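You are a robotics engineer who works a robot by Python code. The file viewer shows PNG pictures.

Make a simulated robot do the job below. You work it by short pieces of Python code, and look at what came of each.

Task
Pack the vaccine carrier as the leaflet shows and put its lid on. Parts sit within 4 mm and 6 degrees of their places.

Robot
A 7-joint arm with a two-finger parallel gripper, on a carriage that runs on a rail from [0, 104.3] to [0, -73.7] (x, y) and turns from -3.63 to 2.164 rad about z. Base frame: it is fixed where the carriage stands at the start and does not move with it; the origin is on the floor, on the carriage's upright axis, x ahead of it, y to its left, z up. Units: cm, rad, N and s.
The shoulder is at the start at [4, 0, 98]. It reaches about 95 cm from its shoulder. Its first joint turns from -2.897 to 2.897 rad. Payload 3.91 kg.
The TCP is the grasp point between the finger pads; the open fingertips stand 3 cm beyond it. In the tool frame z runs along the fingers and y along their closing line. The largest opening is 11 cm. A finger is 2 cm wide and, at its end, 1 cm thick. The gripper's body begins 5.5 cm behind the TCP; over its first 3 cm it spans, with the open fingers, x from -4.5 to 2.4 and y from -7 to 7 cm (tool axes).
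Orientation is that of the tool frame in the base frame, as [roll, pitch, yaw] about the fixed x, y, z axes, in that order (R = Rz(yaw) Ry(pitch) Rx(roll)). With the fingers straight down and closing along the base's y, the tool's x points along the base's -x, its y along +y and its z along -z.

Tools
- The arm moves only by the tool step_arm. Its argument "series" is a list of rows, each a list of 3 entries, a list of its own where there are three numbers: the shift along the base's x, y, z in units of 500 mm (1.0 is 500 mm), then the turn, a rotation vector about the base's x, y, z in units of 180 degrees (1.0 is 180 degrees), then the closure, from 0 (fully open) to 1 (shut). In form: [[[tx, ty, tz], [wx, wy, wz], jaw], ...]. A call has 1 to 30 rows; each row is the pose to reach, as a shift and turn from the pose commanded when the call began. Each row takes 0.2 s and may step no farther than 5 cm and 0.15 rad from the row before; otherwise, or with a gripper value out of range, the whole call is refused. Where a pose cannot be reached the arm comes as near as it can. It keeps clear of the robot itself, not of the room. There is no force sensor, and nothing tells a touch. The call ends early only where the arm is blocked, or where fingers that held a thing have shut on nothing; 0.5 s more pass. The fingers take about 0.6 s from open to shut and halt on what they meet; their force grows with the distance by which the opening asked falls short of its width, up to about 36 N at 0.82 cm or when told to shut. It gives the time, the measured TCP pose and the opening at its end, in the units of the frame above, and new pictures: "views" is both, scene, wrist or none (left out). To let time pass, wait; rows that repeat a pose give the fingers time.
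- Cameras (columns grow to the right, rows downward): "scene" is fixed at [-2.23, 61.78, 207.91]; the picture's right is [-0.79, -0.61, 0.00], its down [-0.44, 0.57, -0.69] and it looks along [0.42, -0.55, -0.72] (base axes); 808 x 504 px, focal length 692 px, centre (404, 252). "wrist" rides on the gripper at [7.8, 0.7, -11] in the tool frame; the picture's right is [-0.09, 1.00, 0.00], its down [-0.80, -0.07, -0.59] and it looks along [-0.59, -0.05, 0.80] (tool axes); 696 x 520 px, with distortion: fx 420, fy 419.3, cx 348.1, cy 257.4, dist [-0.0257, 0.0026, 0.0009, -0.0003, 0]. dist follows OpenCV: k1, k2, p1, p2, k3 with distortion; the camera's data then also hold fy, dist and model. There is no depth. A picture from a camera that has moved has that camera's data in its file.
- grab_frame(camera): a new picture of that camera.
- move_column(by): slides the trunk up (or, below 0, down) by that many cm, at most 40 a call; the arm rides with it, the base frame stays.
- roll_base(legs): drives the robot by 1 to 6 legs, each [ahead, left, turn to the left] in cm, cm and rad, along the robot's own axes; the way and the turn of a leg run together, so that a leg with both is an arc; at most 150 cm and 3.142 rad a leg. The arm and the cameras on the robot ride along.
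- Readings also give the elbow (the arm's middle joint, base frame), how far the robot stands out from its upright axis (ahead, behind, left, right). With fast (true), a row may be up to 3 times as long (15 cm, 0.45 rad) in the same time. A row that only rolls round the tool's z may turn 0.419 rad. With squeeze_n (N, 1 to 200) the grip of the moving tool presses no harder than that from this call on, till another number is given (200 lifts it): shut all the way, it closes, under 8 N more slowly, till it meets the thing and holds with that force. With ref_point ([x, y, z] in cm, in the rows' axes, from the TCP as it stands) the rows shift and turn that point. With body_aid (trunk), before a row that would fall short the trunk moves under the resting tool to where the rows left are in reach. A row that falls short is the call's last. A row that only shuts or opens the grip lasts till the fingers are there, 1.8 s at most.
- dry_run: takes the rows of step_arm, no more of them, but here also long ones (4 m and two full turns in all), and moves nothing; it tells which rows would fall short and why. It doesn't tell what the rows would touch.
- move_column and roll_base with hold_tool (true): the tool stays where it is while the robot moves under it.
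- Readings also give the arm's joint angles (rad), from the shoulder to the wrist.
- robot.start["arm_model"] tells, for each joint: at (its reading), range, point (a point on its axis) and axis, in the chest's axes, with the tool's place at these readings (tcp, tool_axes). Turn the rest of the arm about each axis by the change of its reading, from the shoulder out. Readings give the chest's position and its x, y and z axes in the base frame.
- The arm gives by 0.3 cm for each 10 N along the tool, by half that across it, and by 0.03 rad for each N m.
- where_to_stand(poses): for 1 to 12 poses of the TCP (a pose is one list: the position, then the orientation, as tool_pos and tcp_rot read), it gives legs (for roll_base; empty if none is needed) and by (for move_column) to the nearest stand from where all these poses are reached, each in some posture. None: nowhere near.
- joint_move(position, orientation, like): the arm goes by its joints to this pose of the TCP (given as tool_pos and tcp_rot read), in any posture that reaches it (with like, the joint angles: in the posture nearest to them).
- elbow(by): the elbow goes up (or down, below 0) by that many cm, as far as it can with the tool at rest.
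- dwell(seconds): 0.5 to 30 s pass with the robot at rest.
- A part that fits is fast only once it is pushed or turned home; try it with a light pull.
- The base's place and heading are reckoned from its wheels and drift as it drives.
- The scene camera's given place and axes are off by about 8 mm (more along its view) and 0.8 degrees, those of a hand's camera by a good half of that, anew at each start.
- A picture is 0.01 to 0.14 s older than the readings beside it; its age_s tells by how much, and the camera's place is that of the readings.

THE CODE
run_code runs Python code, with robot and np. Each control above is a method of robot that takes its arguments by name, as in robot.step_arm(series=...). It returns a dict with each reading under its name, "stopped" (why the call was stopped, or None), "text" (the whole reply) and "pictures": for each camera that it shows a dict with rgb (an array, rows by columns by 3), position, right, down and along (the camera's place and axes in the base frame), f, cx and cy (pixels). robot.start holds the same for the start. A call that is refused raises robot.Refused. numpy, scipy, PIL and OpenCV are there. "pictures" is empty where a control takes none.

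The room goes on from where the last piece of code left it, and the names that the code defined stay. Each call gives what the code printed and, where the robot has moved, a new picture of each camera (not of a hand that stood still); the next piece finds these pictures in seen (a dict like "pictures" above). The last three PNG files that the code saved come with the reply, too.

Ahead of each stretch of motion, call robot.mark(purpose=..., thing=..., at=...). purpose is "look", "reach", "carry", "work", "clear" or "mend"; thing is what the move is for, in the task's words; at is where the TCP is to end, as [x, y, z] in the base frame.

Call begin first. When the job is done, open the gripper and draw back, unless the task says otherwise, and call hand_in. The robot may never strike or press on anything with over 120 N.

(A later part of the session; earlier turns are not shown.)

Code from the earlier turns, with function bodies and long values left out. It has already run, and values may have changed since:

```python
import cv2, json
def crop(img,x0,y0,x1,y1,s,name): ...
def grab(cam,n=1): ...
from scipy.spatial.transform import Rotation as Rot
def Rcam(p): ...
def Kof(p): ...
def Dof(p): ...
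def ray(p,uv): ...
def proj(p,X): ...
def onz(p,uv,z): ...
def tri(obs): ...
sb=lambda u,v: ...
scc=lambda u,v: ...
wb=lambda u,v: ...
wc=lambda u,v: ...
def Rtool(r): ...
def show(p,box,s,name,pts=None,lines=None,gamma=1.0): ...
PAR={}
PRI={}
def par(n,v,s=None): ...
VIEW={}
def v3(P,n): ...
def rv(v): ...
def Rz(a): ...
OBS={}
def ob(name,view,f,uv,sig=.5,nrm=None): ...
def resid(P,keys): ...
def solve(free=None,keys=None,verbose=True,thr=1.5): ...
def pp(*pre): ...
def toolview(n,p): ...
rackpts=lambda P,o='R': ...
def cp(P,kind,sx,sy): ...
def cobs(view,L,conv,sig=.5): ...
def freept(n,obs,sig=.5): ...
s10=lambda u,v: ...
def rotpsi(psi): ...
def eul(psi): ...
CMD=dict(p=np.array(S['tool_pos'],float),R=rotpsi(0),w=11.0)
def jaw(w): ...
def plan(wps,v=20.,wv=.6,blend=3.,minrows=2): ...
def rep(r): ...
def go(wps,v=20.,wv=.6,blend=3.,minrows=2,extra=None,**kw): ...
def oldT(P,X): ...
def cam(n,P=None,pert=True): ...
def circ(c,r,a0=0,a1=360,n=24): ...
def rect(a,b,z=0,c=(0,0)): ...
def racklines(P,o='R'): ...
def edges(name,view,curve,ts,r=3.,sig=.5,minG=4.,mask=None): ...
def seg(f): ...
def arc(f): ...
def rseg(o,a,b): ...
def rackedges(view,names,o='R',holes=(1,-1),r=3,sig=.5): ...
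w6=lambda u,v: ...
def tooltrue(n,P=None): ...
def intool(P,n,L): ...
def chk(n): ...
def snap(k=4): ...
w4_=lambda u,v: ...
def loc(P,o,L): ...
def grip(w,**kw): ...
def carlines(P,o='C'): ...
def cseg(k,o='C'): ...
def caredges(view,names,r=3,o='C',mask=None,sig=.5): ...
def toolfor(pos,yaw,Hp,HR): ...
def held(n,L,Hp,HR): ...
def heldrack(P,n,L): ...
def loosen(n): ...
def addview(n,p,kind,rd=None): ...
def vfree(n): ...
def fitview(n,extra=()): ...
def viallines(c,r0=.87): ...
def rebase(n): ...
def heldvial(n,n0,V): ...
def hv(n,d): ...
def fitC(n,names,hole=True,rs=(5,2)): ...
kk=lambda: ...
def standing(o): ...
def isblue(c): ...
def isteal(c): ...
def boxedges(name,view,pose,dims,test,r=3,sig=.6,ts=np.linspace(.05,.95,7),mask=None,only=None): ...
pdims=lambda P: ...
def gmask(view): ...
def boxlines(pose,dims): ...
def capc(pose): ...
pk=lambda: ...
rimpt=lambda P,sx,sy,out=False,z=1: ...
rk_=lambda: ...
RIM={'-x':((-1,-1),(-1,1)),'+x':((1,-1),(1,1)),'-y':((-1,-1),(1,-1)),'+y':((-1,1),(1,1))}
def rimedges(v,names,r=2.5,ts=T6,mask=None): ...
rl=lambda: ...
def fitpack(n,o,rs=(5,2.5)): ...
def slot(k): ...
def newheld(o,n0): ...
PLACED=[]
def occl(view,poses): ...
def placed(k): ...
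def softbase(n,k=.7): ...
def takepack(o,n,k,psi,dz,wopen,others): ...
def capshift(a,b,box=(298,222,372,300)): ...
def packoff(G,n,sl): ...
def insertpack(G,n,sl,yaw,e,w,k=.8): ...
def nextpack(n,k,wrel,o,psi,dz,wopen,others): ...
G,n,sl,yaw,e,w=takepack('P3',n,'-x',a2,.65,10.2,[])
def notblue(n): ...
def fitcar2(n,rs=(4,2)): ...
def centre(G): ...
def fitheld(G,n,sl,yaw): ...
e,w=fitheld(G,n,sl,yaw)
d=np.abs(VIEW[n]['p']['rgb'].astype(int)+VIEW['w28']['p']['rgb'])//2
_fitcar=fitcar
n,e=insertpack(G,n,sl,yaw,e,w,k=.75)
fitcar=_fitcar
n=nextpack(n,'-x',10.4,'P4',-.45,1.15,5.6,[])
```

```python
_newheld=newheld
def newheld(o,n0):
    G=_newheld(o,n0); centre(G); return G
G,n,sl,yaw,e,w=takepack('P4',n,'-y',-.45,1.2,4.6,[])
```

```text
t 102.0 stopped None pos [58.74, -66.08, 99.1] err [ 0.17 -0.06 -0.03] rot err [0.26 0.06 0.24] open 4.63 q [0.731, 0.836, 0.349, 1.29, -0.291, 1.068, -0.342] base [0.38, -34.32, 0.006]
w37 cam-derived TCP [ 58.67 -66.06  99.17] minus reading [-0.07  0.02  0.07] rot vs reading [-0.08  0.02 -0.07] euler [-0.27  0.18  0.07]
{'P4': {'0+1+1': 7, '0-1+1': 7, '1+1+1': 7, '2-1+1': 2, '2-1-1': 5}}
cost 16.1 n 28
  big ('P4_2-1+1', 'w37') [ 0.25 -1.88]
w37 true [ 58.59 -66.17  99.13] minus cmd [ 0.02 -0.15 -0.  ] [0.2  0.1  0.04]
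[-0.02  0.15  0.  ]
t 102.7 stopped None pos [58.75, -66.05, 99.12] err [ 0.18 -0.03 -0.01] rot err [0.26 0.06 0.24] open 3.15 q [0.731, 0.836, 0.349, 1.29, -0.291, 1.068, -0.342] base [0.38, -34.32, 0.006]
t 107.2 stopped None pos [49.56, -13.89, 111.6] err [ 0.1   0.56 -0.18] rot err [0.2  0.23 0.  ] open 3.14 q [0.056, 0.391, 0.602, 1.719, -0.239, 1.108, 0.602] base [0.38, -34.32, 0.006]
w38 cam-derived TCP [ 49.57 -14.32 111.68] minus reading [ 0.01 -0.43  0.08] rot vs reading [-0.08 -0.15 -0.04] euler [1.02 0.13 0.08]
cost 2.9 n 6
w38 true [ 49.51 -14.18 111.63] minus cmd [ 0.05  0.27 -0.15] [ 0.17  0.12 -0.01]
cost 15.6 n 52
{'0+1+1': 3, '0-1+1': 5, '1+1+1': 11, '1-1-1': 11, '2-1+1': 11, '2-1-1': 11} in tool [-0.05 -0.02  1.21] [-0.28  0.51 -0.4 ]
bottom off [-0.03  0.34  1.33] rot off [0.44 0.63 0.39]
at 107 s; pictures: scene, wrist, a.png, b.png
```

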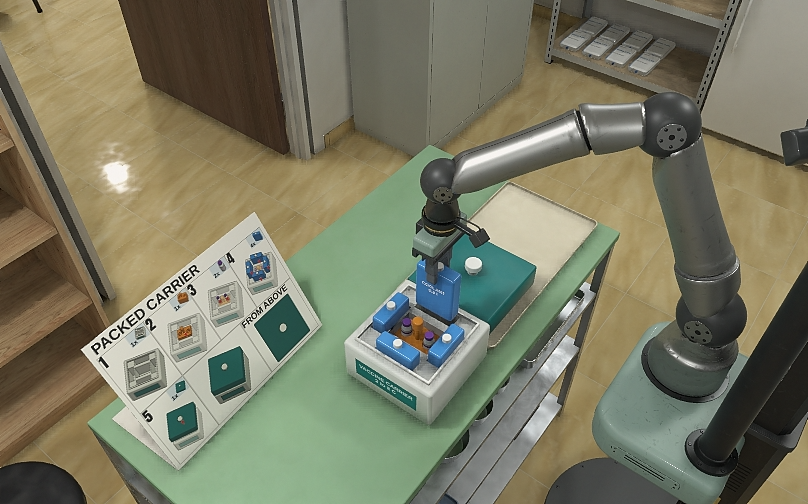

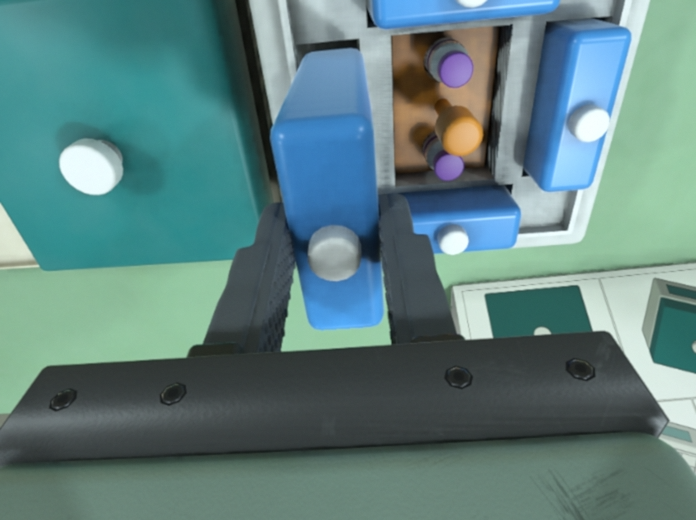

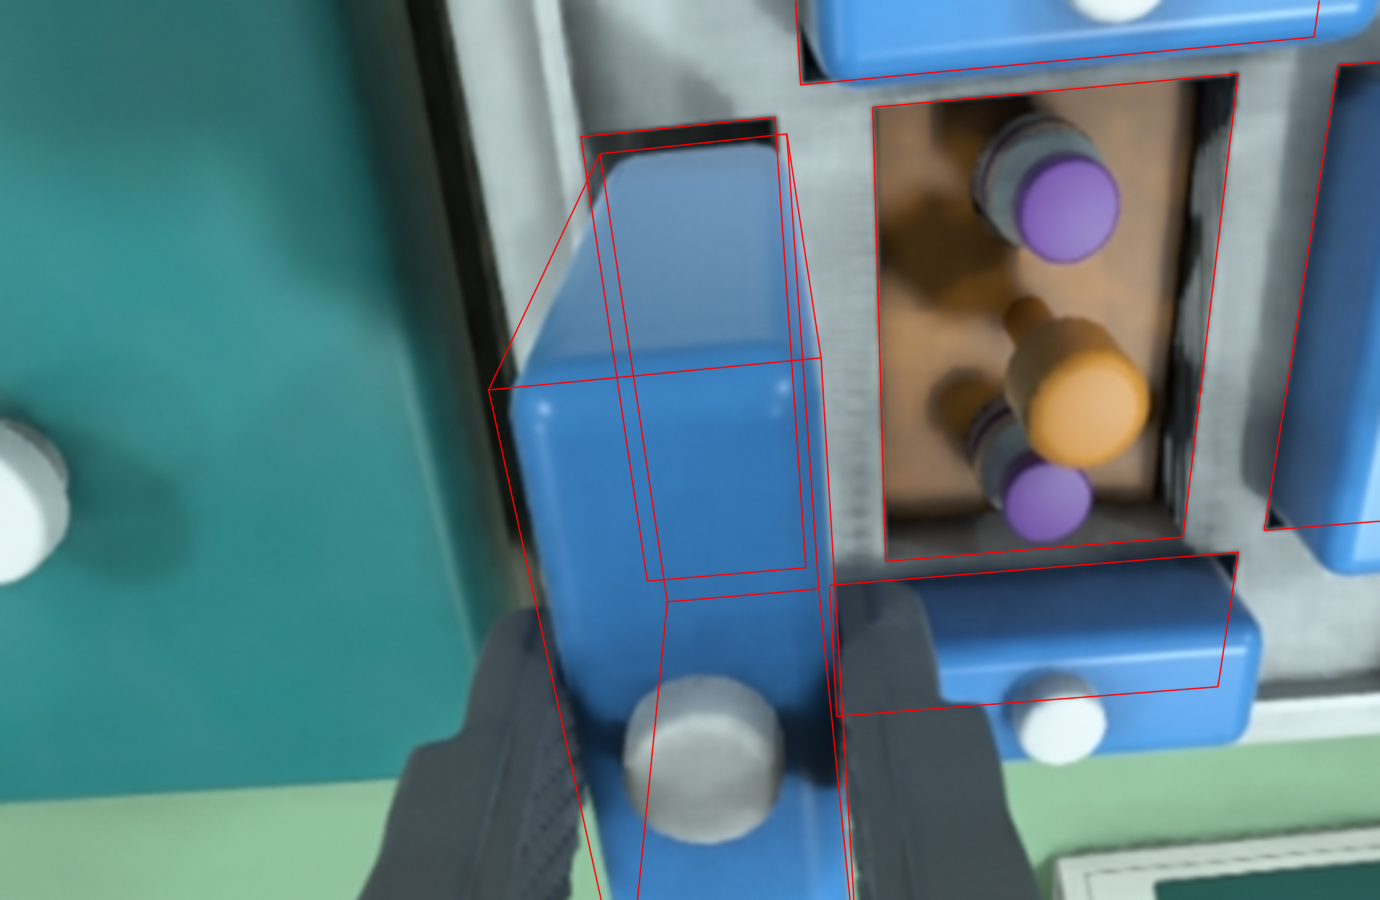

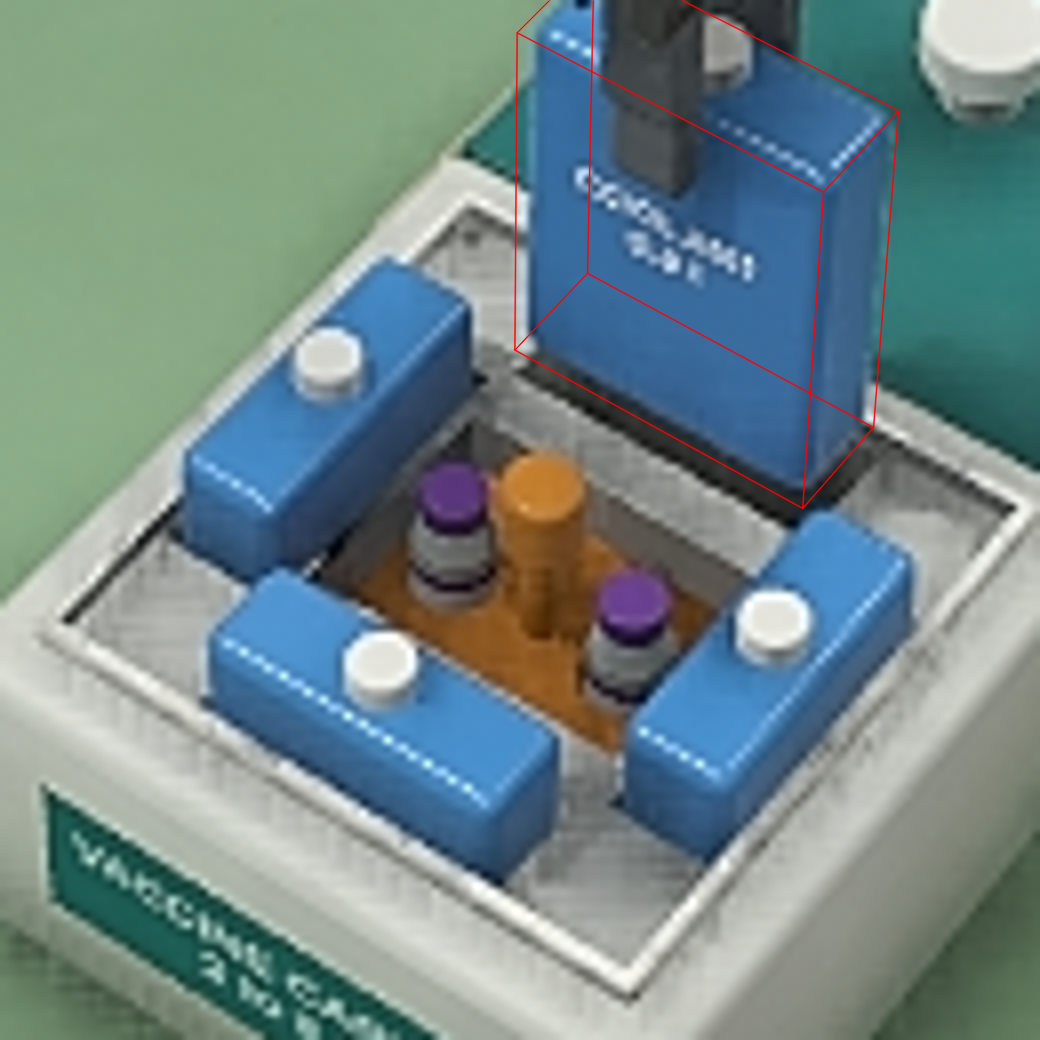

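```python
def fitcar3(n,poses=None,rs=(4,2),extra=()):
    m=notblue(n)
    for rr in rs:
        c=caredges(n,['w-y','w+y','w-x','Y--'],r=rr,mask=m); c2=rimedges(n,['+x','+y','-y'],r=rr,ts=np.r_[np.linspace(.03,.21,5),np.linspace(.82,.97,5)],mask=m)
        solve(vfree(n),[k for k in OBS if k[1]==n],verbose=False)
    print(c,c2); fitview(n)
fitcar3(n); e,w=fitheld(G,n,sl,yaw)
fitcar=fitcar3
if abs(e[1]-.34)<.1 and abs(e[0])<.15: n,e=insertpack(G,n,sl,yaw,e,w*.7,k=.75)
```

```text
{'w-y': 6, 'w+y': 6, 'w-x': 6, 'Y--': 3} [5, 5, 3]
cost 15.9 n 34
  big ('rim-y', 'w38') [ 0.62  1.51 -1.86]
w38 true [ 49.51 -14.18 111.65] minus cmd [ 0.05  0.26 -0.13] [0.13 0.11 0.09]
cost 15.6 n 52
{'0+1+1': 3, '0-1+1': 5, '1+1+1': 11, '1-1-1': 11, '2-1+1': 11, '2-1-1': 11} in tool [-0.06 -0.02  1.21] [-0.28  0.52 -0.4 ]
bottom off [-0.02  0.32  1.36] rot off [0.4  0.63 0.49]
t 108.7 stopped None pos [49.5, -14.24, 108.89] err [ 0.05  0.14 -0.11] rot err [-0.13  0.11  0.17] open 3.14 q [0.045, 0.415, 0.585, 1.763, -0.265, 1.042, 0.62] base [0.38, -34.32, 0.006]
w39 cam-derived TCP [ 49.53 -14.51 108.93] minus reading [ 0.03 -0.27  0.04] rot vs reading [ 0.07 -0.08 -0.01] euler [ 1.06 -0.13 -0.2 ]
{'w-y': 5, 'w+y': 6, 'w-x': 6, 'Y--': 1} [4, 5, 3]
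cost 7.9 n 30
w39 true [ 49.52 -14.5  108.97] minus cmd [ 0.07 -0.12 -0.02] [-0.09  0.04  0.25]
off [ 0.05 -0.06 -1.32] cap shift [0 0] 0.9996626377105713
t 110.4 stopped None pos [49.45, -14.28, 101.56] err [0.02 0.08 0.09] rot err [-0.13  0.22  0.17] open 3.14 q [0.019, 0.522, 0.555, 1.84, -0.354, 0.88, 0.689] base [0.38, -34.32, 0.006]
w40 cam-derived TCP [ 49.54 -14.5  101.52] minus reading [ 0.09 -0.22 -0.04] rot vs reading [ 0.08 -0.01 -0.01] euler [ 1.05 -0.13 -0.02]
{'w-y': 4, 'w+y': 6, 'w-x': 0, 'Y--': 1} [0, 0, 3]
cost 8.0 n 14
  big ('Cw+y', 'w40') [ 0.35 -0.15  0.65  0.04  0.34 -2.46]
w40 true [ 49.58 -14.5  101.59] minus cmd [ 0.15 -0.14  0.12] [-0.08  0.19  0.23]
off [ 0.08 -0.05 -8.71] cap shift [0 0] 0.9987165927886963
at 110 s; pictures: scene, wrist
```

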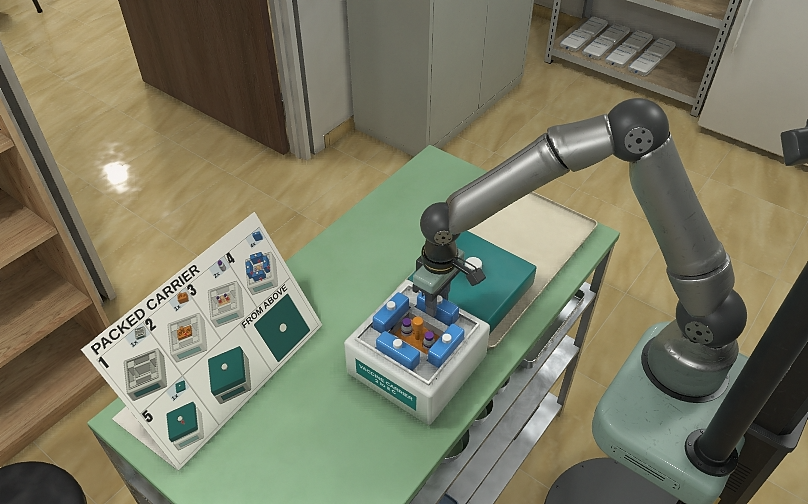

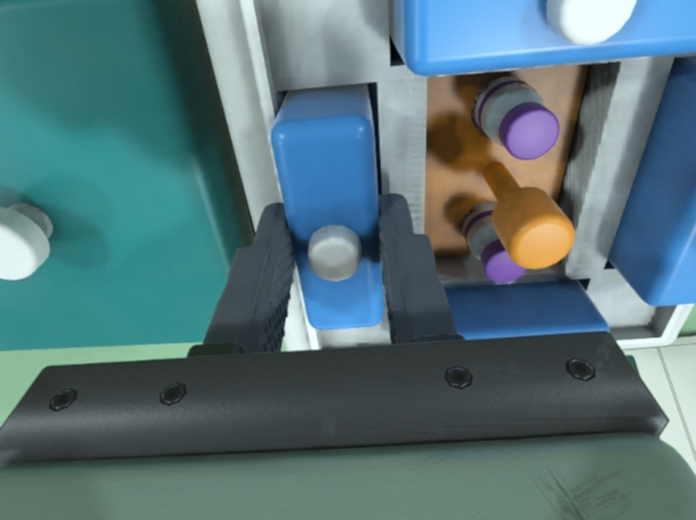

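```python
c=cam('s0')
for z in(91,91.5,92): print(z,[onz(c,sb(*uv),z) for uv in[(363,526),(815,760),(533,1095),(47,832)]])
for k,v in dict(Dx=52.07,Dy=-32.16,Dz=91.5,Da=-.008,dl=10.7,dw=10.7,dh=5.3).items(): par(k,v,1.)
par('dr',.6,.3); par('dk',3.8,.5); par('dkr',1.9,.3)
lpose=lambda P:(v3(P,'D'),Rz(P['Da'])); ldims=lambda P:(P['dl'],P['dw'],P['dh'],P['dr'])
def isteal(c): return c[1]>c[0]*1.4+5 and c[2]>c[0]*1.3+5 and .8*c[1]<c[2]<c[1]*1.15
LF=['Dx','Dy','Dz','Da','dl','dw','dh','dr']; lk=lambda:[k for k in OBS if k[0].startswith('D_')]
LV=('s36','w0','w2','w5','w6','w20','w22','w28','w33','w38','w39')
for rr in(7,4,2.5):
    for v in LV: cnt=boxedges('D',v,lpose,ldims,isteal,r=rr*(.5 if v[0]=='s' else 1),mask=gmask(v),ts=np.linspace(.05,.95,9))
    solve(LF,lk(),thr=3); pp('D','d')
kn=lambda P,dz=0:loc(P,'D',[0,0,P['dk']+dz])[0]
show(cam('w33'),(0,60,260,350),4,'a.png',None,boxlines(lpose,ldims)+[circ(kn(PAR),PAR['dkr'])])
show(cam('s36'),(400,220,545,345),8,'b.png',None,boxlines(lpose,ldims)+[circ(kn(PAR),PAR['dkr'])])
show(cam('w0'),(400,280,460,340),14,'c.png',None,[circ(kn(PAR),PAR['dkr'])]+[circ(kn(PAR,-d),PAR['dkr'],150,210) for d in(1,2)])
```

```text
91 [array([ 63.23, -43.6 ,  91.  ]), array([ 42.12, -43.48,  91.  ]), array([ 41.82, -23.09,  91.  ]), array([ 63.23, -22.52,  91.  ])]
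91.5 [array([ 62.96, -43.16,  91.5 ]), array([ 41.94, -43.03,  91.5 ]), array([ 41.64, -22.73,  91.5 ]), array([ 62.96, -22.16,  91.5 ])]
92 [array([ 62.69, -42.71,  92.  ]), array([ 41.76, -42.59,  92.  ]), array([ 41.46, -22.37,  92.  ]), array([ 62.69, -21.8 ,  92.  ])]
cost 165.9 n 163
  big ('D_1-1-1', 'w5') [-5.5  -5.17 -4.73 -3.3  -2.06 -0.83  0.7  -0.17]
  big ('D_2+1+1', 'w6') [-6.03 -3.13 -0.43  3.67  6.27  4.37]
  big ('D_0-1-1', 'w20') [ 4.63 -1.19]
  big ('D_2+1+1', 'w28') [-4.95 -1.44 -0.14 -0.34 -0.43 -0.33]
  big ('D_2+1+1', 'w33') [ 6.37 -3.03 -1.33  1.27  3.47  5.66  0.16]
Dx 52.088±0.016; Dy -32.110±0.013; Dz 92.514±0.045; Da -0.005±0.001; dl 10.641±0.020; dw 10.660±0.017; dh 6.332±0.093; dr 0.596±0.091; dk 3.800±0.000; dkr 1.900±0.000
cost 93.9 n 174
  big ('D_2+1+1', 'w6') [-3.8  -0.49  4.01  0.91  0.31  0.11]
  big ('D_2+1+1', 'w22') [-3.65]
  big ('D_2+1+1', 'w33') [-2.58 -2.08  1.13  3.73  0.43  0.23  0.23]
Dx 52.098±0.013; Dy -32.142±0.019; Dz 92.473±0.054; Da -0.004±0.001; dl 10.668±0.016; dw 10.657±0.025; dh 6.263±0.122; dr 0.610±0.106; dk 3.800±0.000; dkr 1.900±0.000
cost 59.9 n 163
Dx 52.102±0.013; Dy -32.150±0.020; Dz 92.450±0.058; Da -0.004±0.001; dl 10.666±0.017; dw 10.654±0.028; dh 6.236±0.140; dr 0.580±0.116; dk 3.800±0.000; dkr 1.900±0.000
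at 110 s; pictures: a.png, b.png, c.png
```

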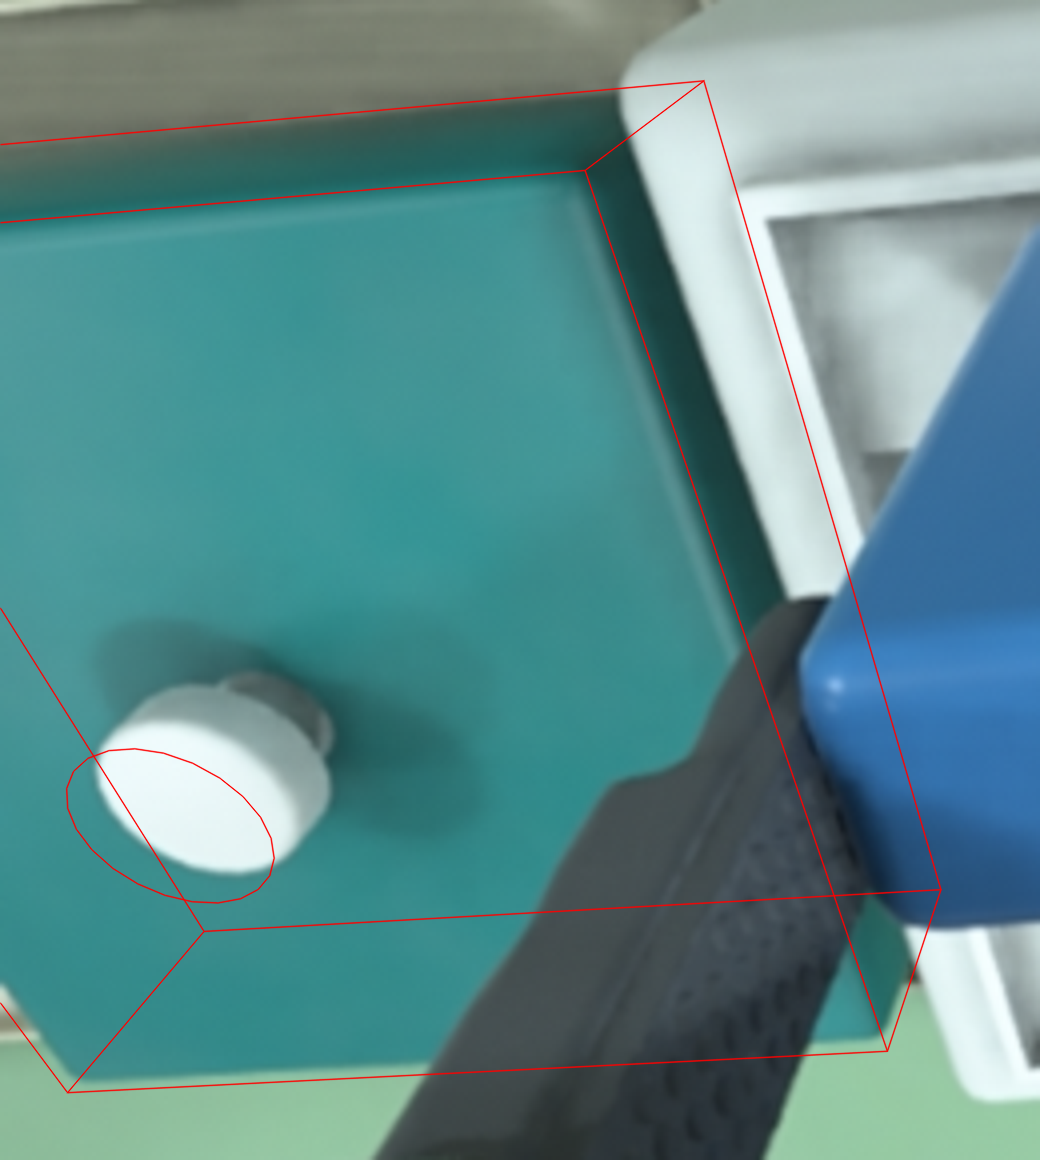

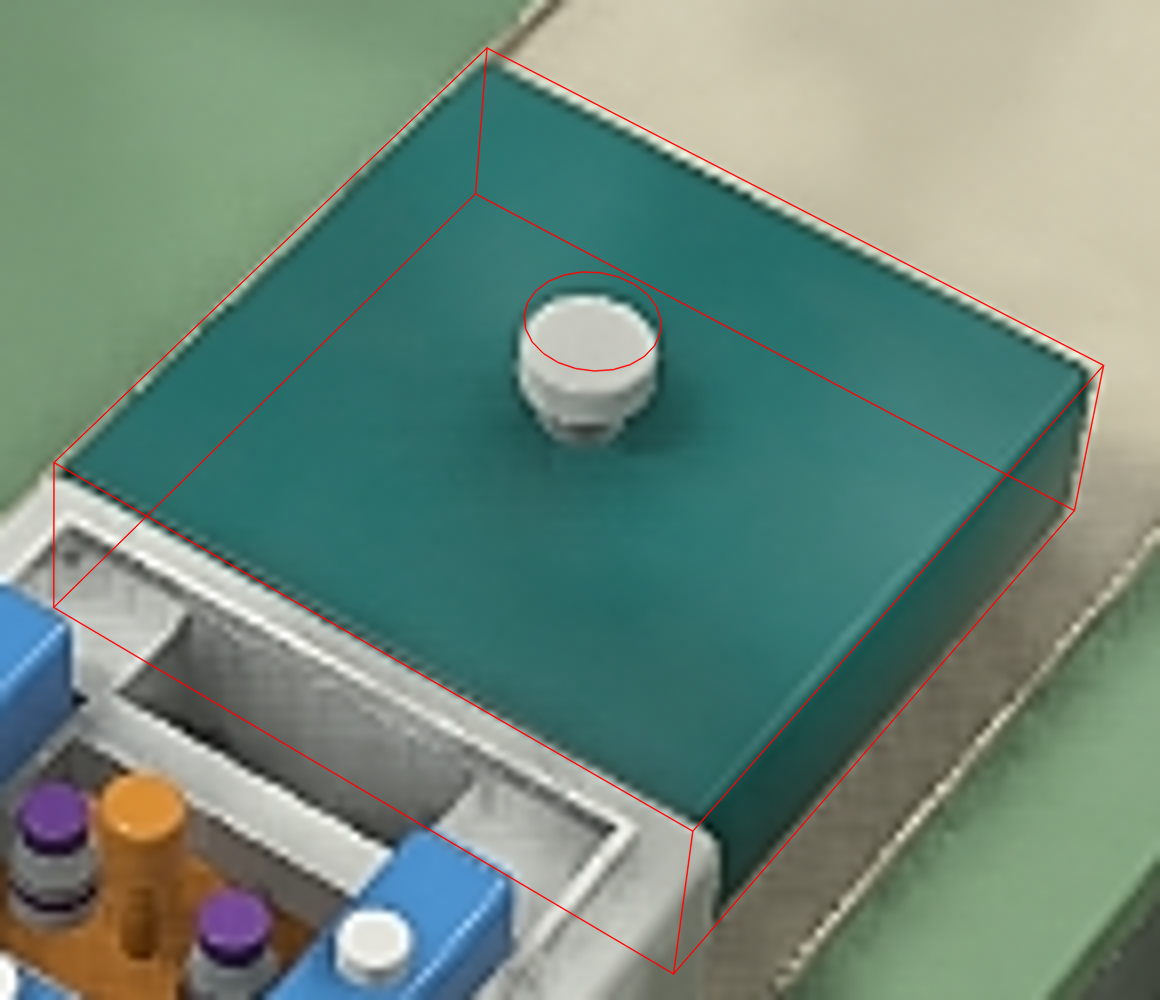

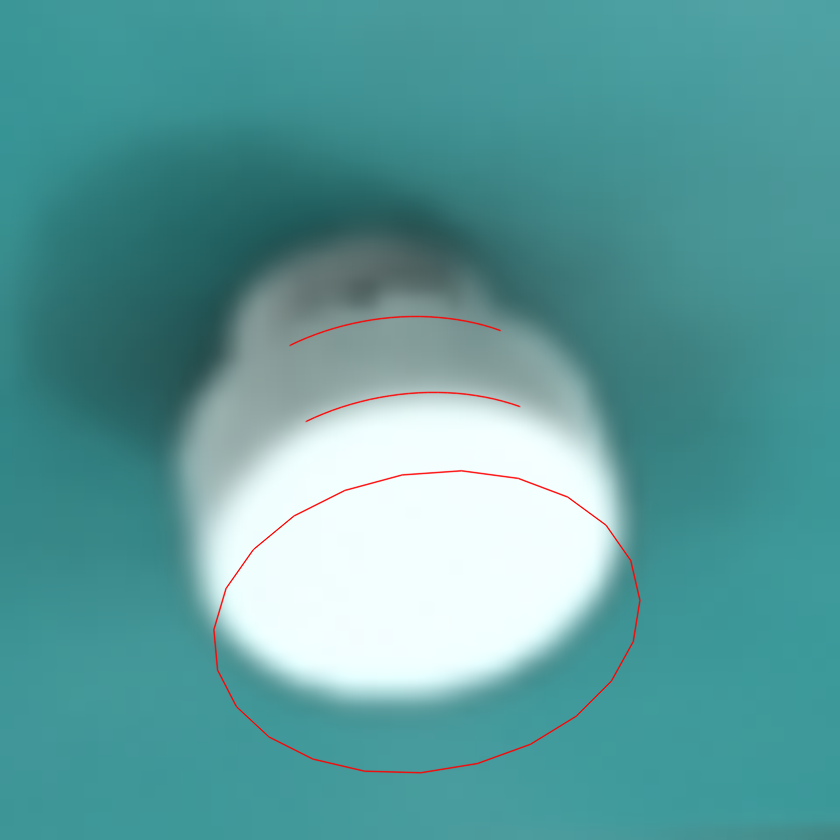

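```python
PAR['dk']=2.85; PRI['dk']=(2.85,.3)
def knobedges(v,r=3,pose=None):
    c=cam(v); d=kn(PAR)-c['position']; a=np.arctan2(d[1],d[0])
    return edges('D_k',v,arc(lambda P:(kn(P),P['dkr'])),a+np.linspace(-1.4,1.4,9),r,.5,4,gmask(v))
for v in('s36','w0','w2','w5','w33','w38','w39'): knobedges(v)
solve(LF+['dk','dkr'],lk(),thr=3); pp('D','d')
robot.mark(purpose='clear',thing='coolant pack',at=(CMD['p']+[0,0,6]).tolist())
softbase(n); grip(4.6); PLACED.append(placed('-y'))
pl_=v3(PAR,'D')+[0,0,3.5]; al=np.degrees(PAR['Da'])
robot.mark(purpose='reach',thing='lid',at=pl_.tolist())
p=CMD['p'].copy()
go([(p+[0,0,6.5],1,4.6),(pl_+[0,0,9],al,6.2),(pl_+[0,0,4.5],al,6.2)],blend=3); n=snap()
def fitlid(n,rs=(6,2.5)):
    for rr in rs:
        a=knobedges(n,rr); b=boxedges('D',n,lpose,ldims,isteal,r=rr,mask=gmask(n),ts=np.linspace(.05,.95,11),only=['1+1+1','0-1+1','0+1+1'])
        solve(vfree(n),[k for k in OBS if k[1]==n],verbose=False)
    print(a,b); fitview(n)
fitlid(n)
show(cam(n),(0,0,696,360),2,'a.png',None,boxlines(lpose,ldims)[:1]+[circ(kn(PAR),PAR['dkr'])])
show(cam('s'+n[1:]),(340,270,500,430),7,'b.png',[capc(p)(PAR)[0] for p in PLACED])
```

```text
cost 67.8 n 224
Dx 52.114±0.009; Dy -32.133±0.009; Dz 92.496±0.036; Da -0.005±0.001; dl 10.679±0.014; dw 10.681±0.016; dh 6.365±0.092; dr 0.693±0.071; dk 2.823±0.040; dkr 1.858±0.013
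t 111.0 stopped None pos [49.55, -14.39, 101.7] err [0.02 0.06 0.15] rot err [-0.07 -0.02  0.01] open 4.56 q [0.019, 0.524, 0.555, 1.84, -0.354, 0.878, 0.688] base [0.38, -34.32, 0.006]
t 113.3 stopped None pos [51.97, -32.32, 100.38] err [-0.14 -0.19 -0.12] rot err [-0.04 -0.34  0.19] open 6.09 q [0.356, 0.49, 0.496, 1.913, -0.316, 0.808, 0.314] base [0.38, -34.32, 0.006]
w41 cam-derived TCP [ 51.98 -32.28 100.41] minus reading [0.01 0.04 0.03] rot vs reading [-0.   -0.06  0.04] euler [-0.05 -0.04 -0.4 ]
9 {'0+1+1': 9, '0-1+1': 8, '1+1+1': 7}
cost 4.4 n 33
w41 true [ 52.04 -32.43 100.33] minus cmd [-0.07 -0.29 -0.16] [-0.09 -0.45  0.13]
at 113 s; pictures: scene, wrist, a.png, b.png
```

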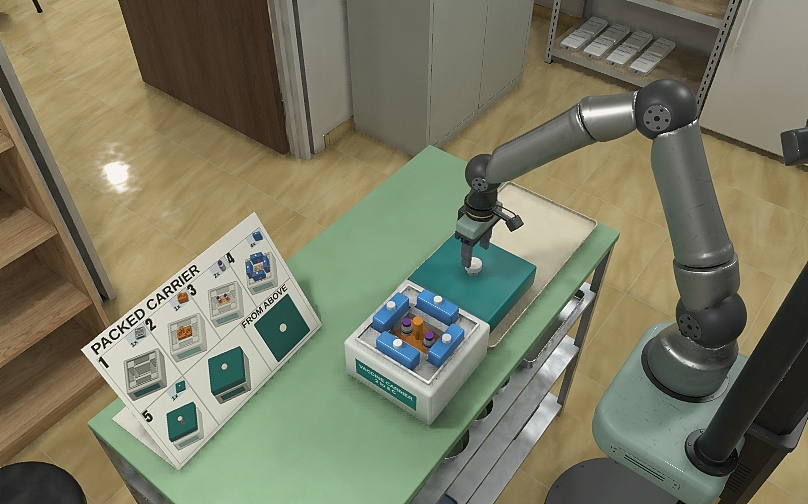

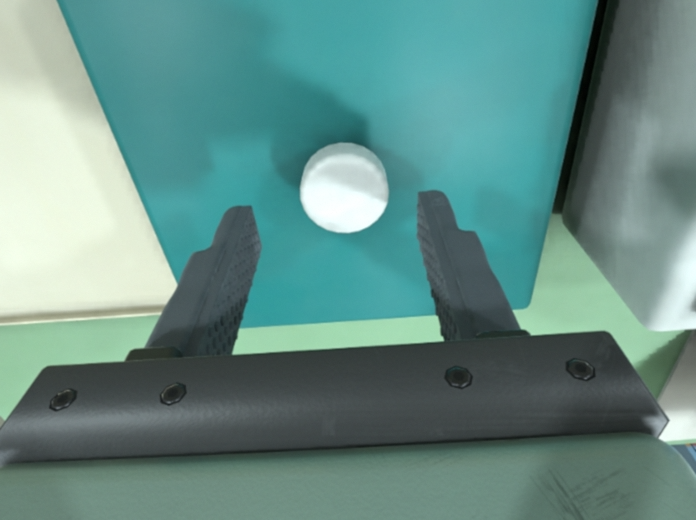

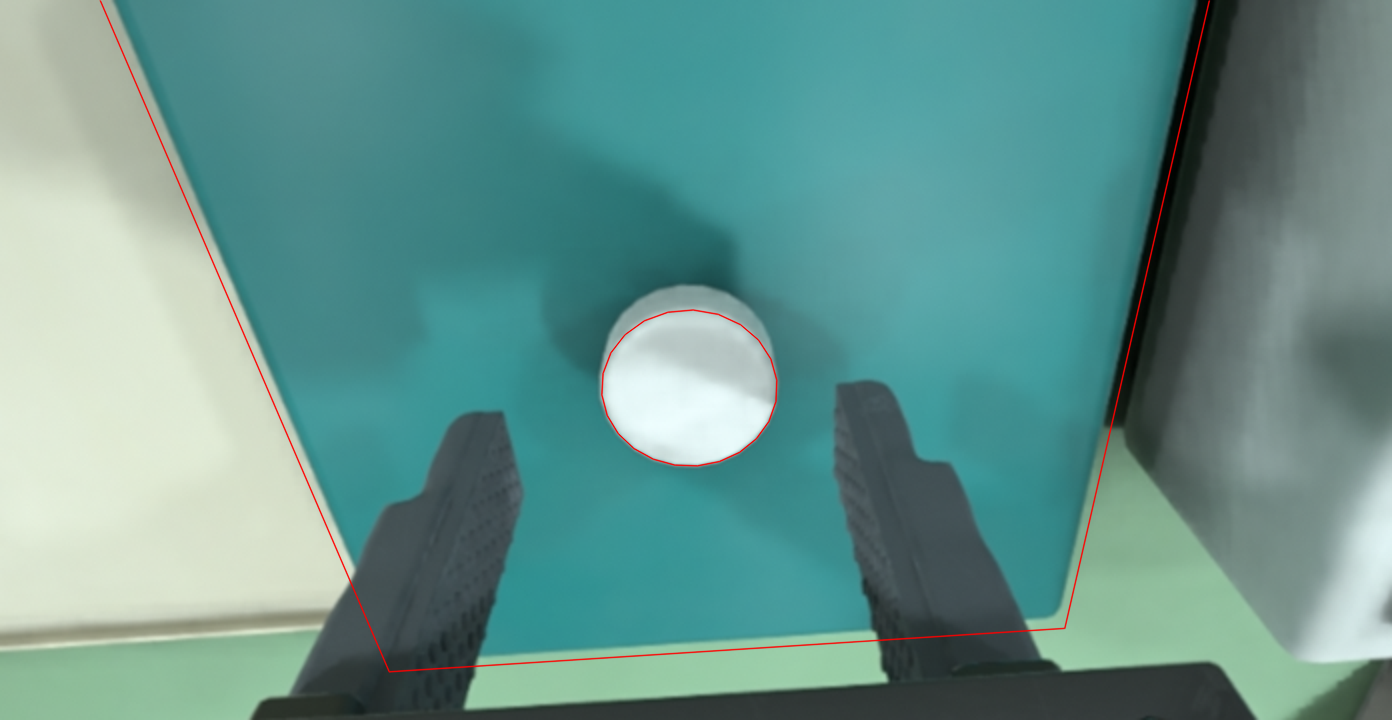

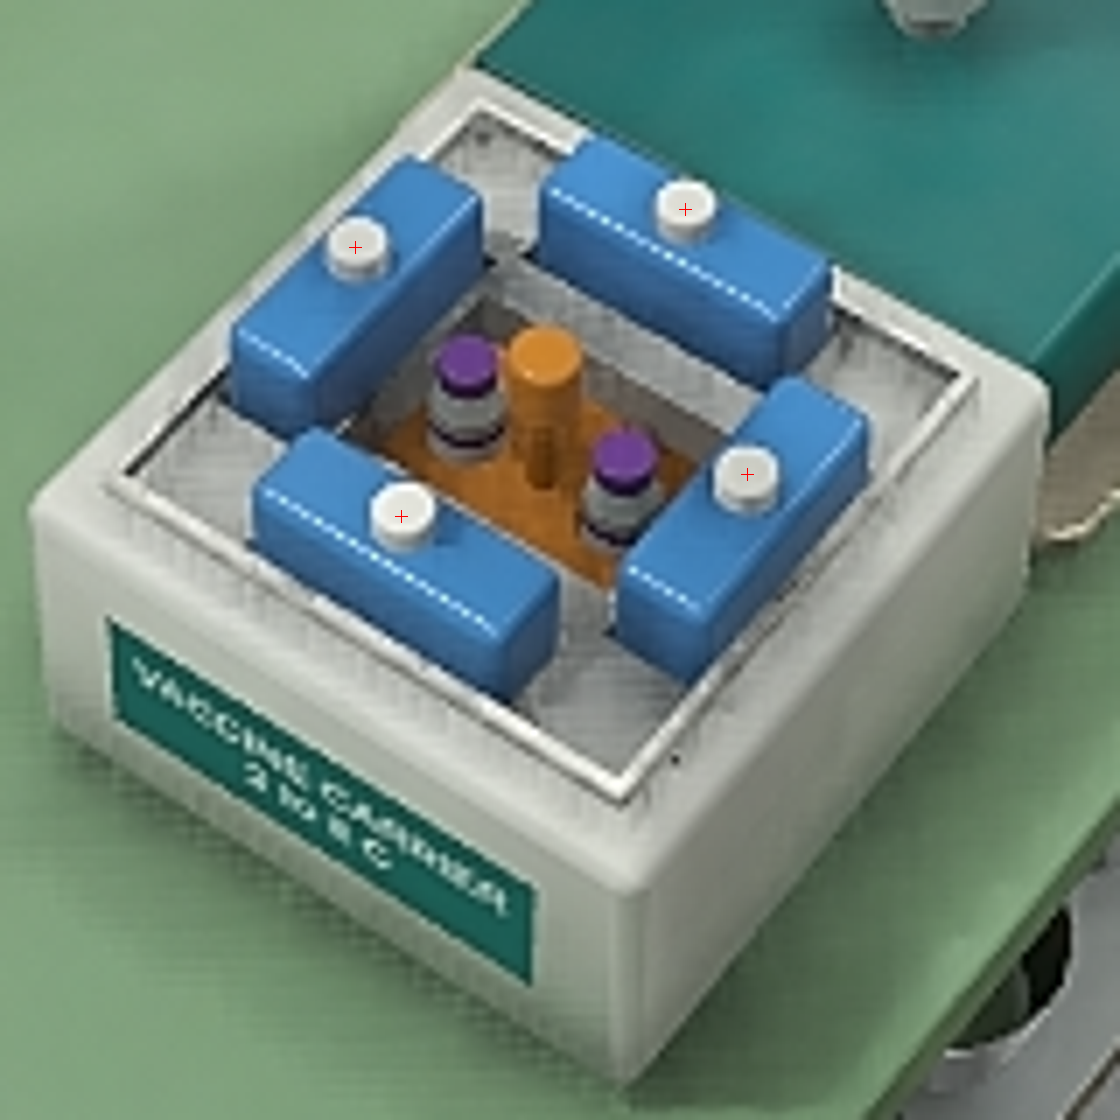

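```python
softbase(n,.65)
pl_=v3(PAR,'D')+[0,0,3.55]
go([(pl_,al,5.2)],v=8); n0=snap(); fitlid(n0)
T,R=tooltrue(n0); e=pl_-T; print(e)
if np.abs(e).max()<.3:
    X,A=lpose(PAR); Lp=R.T@(X-T); LR=R.T@A
    r=grip(0,squeeze_n=200)
    if 3.3<r['opening']<4.1:
        C0=v3(PAR,'C'); ca=np.degrees(PAR['Ca']); hz=6.3+Lp[2]
        robot.mark(purpose='carry',thing='lid',at=(C0+[0,0,hz]).tolist())
        tg=C0+[-e[0],-.15,hz]
        go([(pl_+[0,0,17],al,0),(tg+[0,0,5.9],ca,0),(tg+[0,0,3.8],ca,0)],v=15,blend=3); n=snap()
        for a in 'xyz': par('gLt'+a,0,.15); par('gLw'+a,0,.02)
        def lheld(n):
            def f(P):
                T,R=tooltrue(n,P); return T+R@(Lp+v3(P,'gLt')),R@rv(v3(P,'gLw'))@LR
            return f
        show(cam(n),(0,0,696,360),2,'a.png',None,boxlines(lheld(n),ldims)[:1])
        show(cam('s'+n[1:]),(330,230,510,430),6,'b.png',None,boxlines(lheld(n),ldims))
        show(cam(n0),(0,0,696,360),2,'c.png',None,boxlines(lpose,ldims)[:1])
```

```text
t 114.6 stopped None pos [52.08, -31.99, 96.04] err [-0.03  0.14 -0.01] rot err [-0.09 -0.23 -0.27] open 5.16 q [0.309, 0.565, 0.449, 1.934, -0.361, 0.719, 0.367] base [0.38, -34.32, 0.006]
w42 cam-derived TCP [ 52.13 -31.98  96.08] minus reading [0.05 0.01 0.04] rot vs reading [ 0.07 -0.05 -0.03] euler [-0.58 -0.03 -0.28]
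9 {'0+1+1': 8, '0-1+1': 7}
cost 3.0 n 24
w42 true [ 52.11 -32.1   96.06] minus cmd [-0.    0.03  0.02] [-0.11 -0.3  -0.35]
[ 0.   -0.03 -0.02]
t 115.1 stopped None pos [52.08, -32.0, 96.03] err [-0.03  0.13 -0.02] rot err [-0.09 -0.23 -0.27] open 3.71 q [0.311, 0.565, 0.449, 1.934, -0.363, 0.717, 0.367] base [0.38, -34.32, 0.006]
t 118.8 stopped None pos [49.37, -7.48, 111.13] err [0.04 0.33 0.11] rot err [-0.04  0.06  0.23] open 3.71 q [-0.063, 0.485, 0.639, 1.616, -0.311, 1.145, 0.761] base [0.38, -34.32, 0.006]
w43 cam-derived TCP [ 49.4   -7.55 111.05] minus reading [ 0.03 -0.07 -0.08] rot vs reading [ 0.07 -0.03 -0.2 ] euler [1.1  0.03 0.03]
at 119 s; pictures: scene, wrist, a.png, b.png, c.png
```

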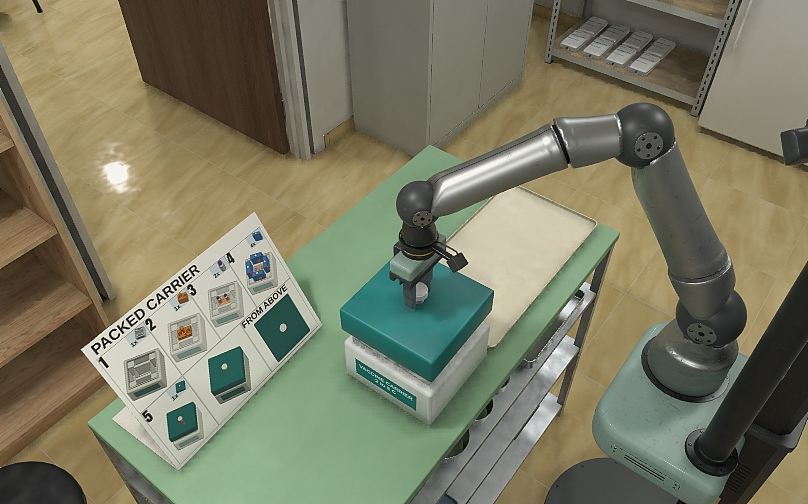

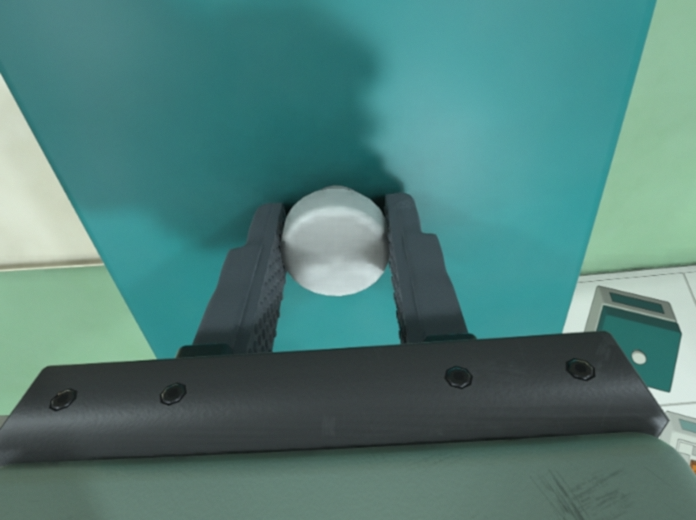

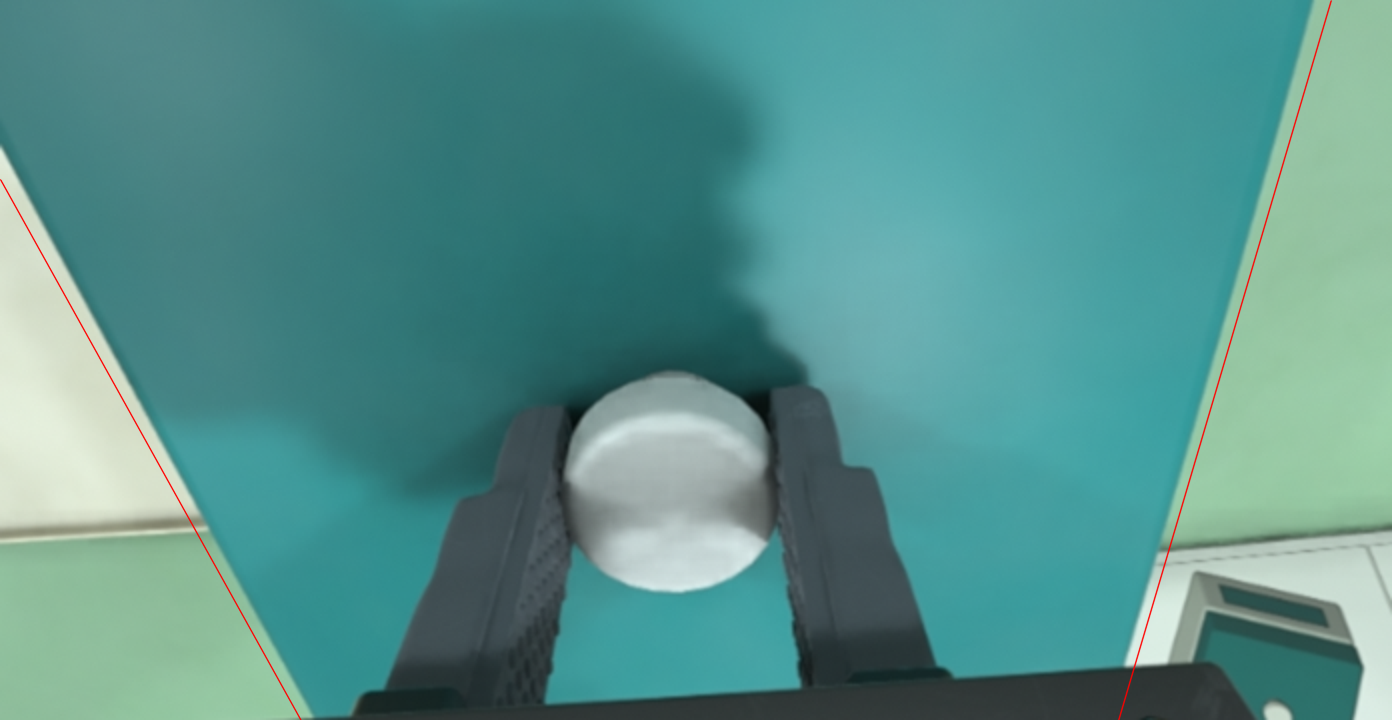

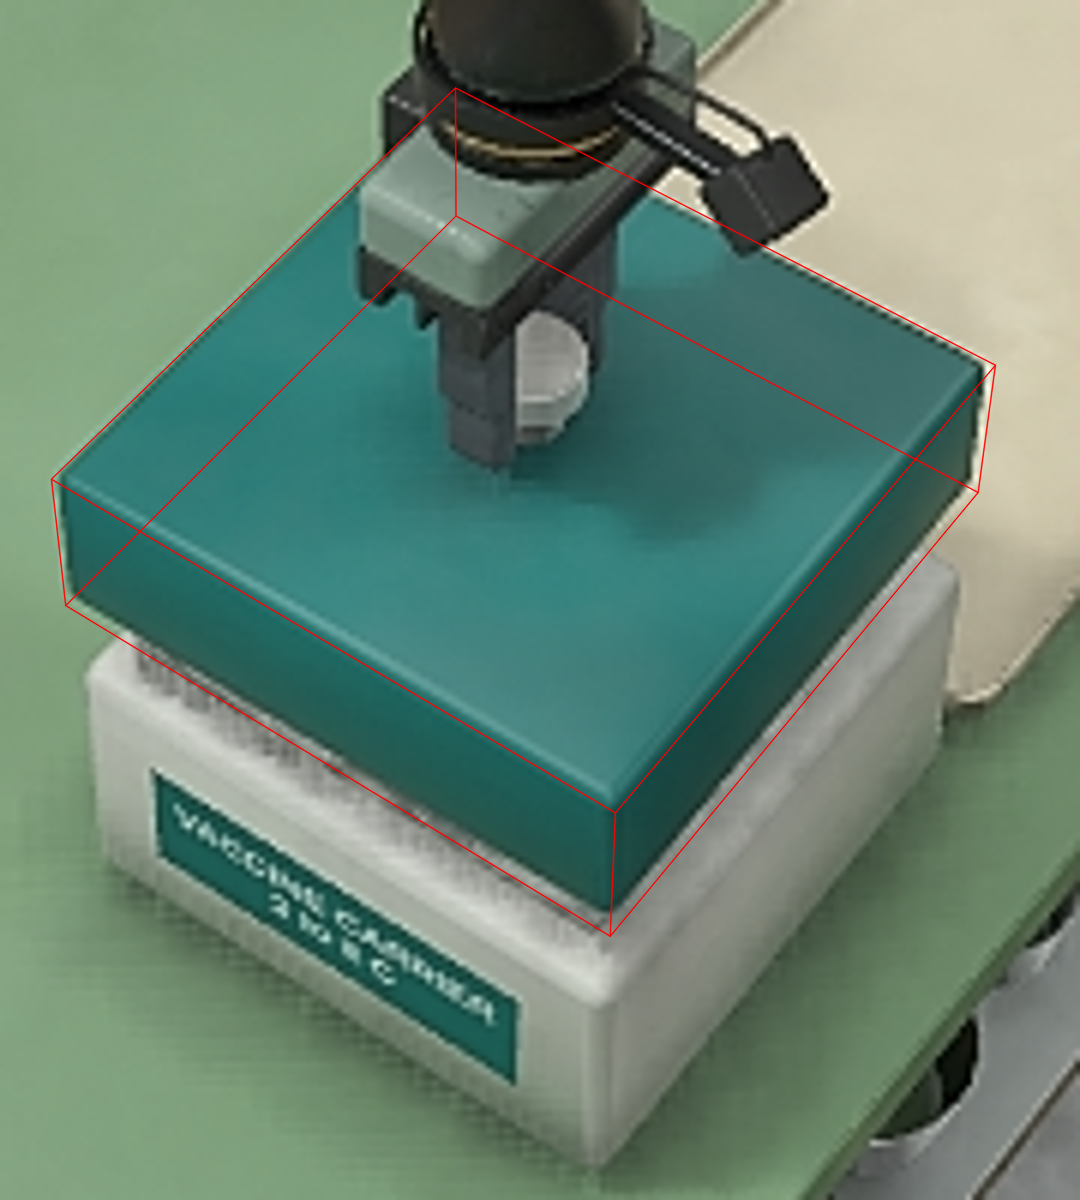

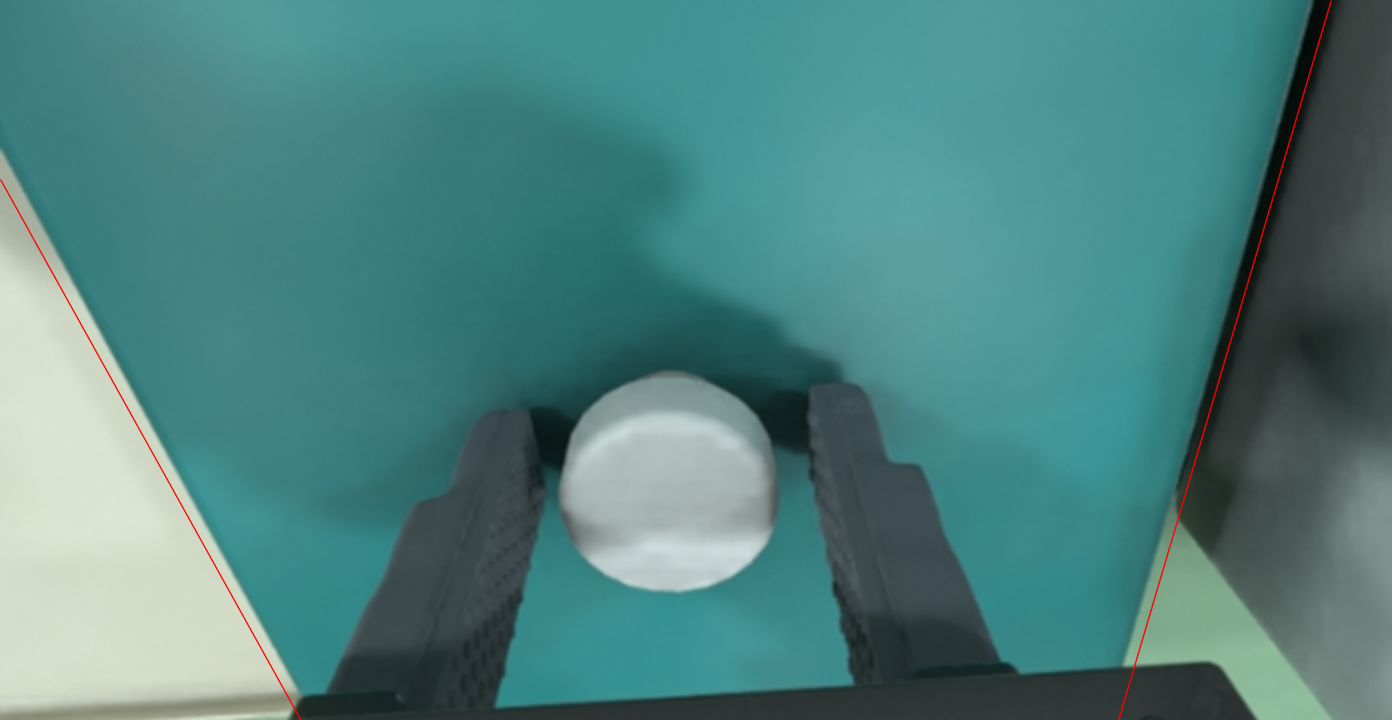

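```python
gray=lambda v:cv2.cvtColor(VIEW[v]['p']['rgb'],cv2.COLOR_RGB2GRAY).astype(np.float32)
def match(a,b,uv,uvb,hw=9,sr=8):
    A=cv2.getRectSubPix(gray(a),(2*hw+1,2*hw+1),(uv[0]-.5,uv[1]-.5)); B=cv2.getRectSubPix(gray(b),(2*(hw+sr)+1,)*2,(uvb[0]-.5,uvb[1]-.5))
    k=8; m=cv2.matchTemplate(cv2.resize(B,None,fx=k,fy=k,interpolation=cv2.INTER_CUBIC),cv2.resize(A,None,fx=k,fy=k,interpolation=cv2.INTER_CUBIC),cv2.TM_CCOEFF_NORMED)
    j,i=np.unravel_index(m.argmax(),m.shape); return np.array(uvb)+[i/k-sr,j/k-sr],float(m.max())
FE=[]
for uv in[(601,294),(611,312),(668,310),(680,336),(684,284),(660,322)]:
    X=onz(cam('w6'),uv,88.5); obs=[(cam('w6'),uv)]
    for v in('w7','w38','w22','w39','w23'):
        q,c=match('w6',v,uv,proj(cam(v),X)[0],7,12 if len(obs)<3 else 4)
        if c>.85: obs.append((cam(v),q))
        if len(obs)>2: X,res=tri(obs)
    if len(obs)>3: FE.append((uv,onz(cam('w6'),uv,X[2]))); print(uv,X,res)
def fitlidheld(n):
    s='s'+n[1:]; L=[]
    for uv,X in FE:
        q,c=match('w6',n,uv,proj(cam(n),X)[0],6,5)
        if c>.93: L.append((X,q))
    if L: ob('leaf',n,lambda P,L=L:[l[0] for l in L],[l[1] for l in L],.6)
    solve(vfree(n),[('leaf',n)],verbose=False) if L else None
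    def rp(t):
        T,R=lheld(n)(PAR); b=T-R[:,2]*6.3-v3(PAR,'C'); w=Rot.from_matrix(R@Rz(PAR['Ca']).T).as_rotvec(); print(t,'bottom off',b,'rot off',np.degrees(w)); return b,w
    rp('leaflet only (%d)'%len(L))
    for rr in(3,2):
        a=boxedges('gL',n,lheld(n),ldims,isteal,r=rr,mask=gmask(n),ts=np.linspace(.05,.95,15),only=['0-1+1','0+1+1'])
        edges('gLk',n,arc(lambda P:(lheld(n)(P)[0]+lheld(n)(P)[1][:,2]*P['dk'],P['dkr'])),np.linspace(-1,1,7),rr)
        b=boxedges('gL',s,lheld(n),ldims,isteal,r=rr*.6,ts=np.linspace(.05,.95,11),sig=.5,only=['1+1+1','0-1+1','2+1+1','2-1-1'],mask=lambda q:not(383<q[0]<470 and q[1]<290))
        solve(vfree(n)+['gL'+k+x for k in'tw' for x in'xyz'],[k for k in OBS if k[1] in(n,s)],verbose=rr==2)
    print(a,b,'slip',v3(PAR,'gLt'),np.degrees(v3(PAR,'gLw')),'tool',tooltrue(n)[0],tooltrue(n)[0]-CMD['p'])
    return rp('all')
for a in'xyz': PRI['gLt'+a]=(0,.05); PRI['gLw'+a]=(0,.005)
e,w=fitlidheld(n)
for ref in('6','7'):
    P_=[2.5,6,-8]; uv=proj(cam('s'+ref),intool(PAR,'w'+ref,P_))[0]; ub=proj(cam('s43'),intool(PAR,'w43',P_))[0]
    q,c=match('s'+ref,'s43',uv,ub,9,3); print('hand in scene vs predicted, px',q-ub,c)
```

```text
(601, 294) [71.81 18.18 87.83] [0.02, 0.03, 0.02, 0.0, 0.02, 0.01]
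(611, 312) [72.83 18.68 89.58] [0.03, 0.04, 0.03, 0.02, 0.02, 0.01]
(668, 310) [74.81 26.23 87.58] [0.27, 0.35, 0.8, 0.12, 0.22]
(680, 336) [74.38 25.12 91.5 ] [0.35, 0.96, 0.33, 0.28]
(660, 322) [77.57 26.88 86.68] [0.28, 0.48, 0.83, 0.22]
leaflet only (5) bottom off [0.02 0.02 3.79] rot off [0.09 0.34 0.34]
cost 27.4 n 63
  big ('leaf', 'w43') [-0.21 -0.76 -0.45 -0.73 -0.21 -0.43 -0.17 -0.57]
{'0+1+1': 10, '0-1+1': 10} {'0-1+1': 3, '1+1+1': 7, '2+1+1': 11, '2-1-1': 5} slip [-0.02  0.03  0.01] [ 0.04 -0.1  -0.12] tool [ 49.51  -7.62 111.1 ] [0.18 0.19 0.07]
all bottom off [0.14 0.04 3.86] rot off [-0.03  0.29  0.54]
hand in scene vs predicted, px [-2.38  0.62] 0.5987228155136108
hand in scene vs predicted, px [-2.5   0.75] 0.5977411270141602
at 119 s; pictures: none, as the robot has not moved
```

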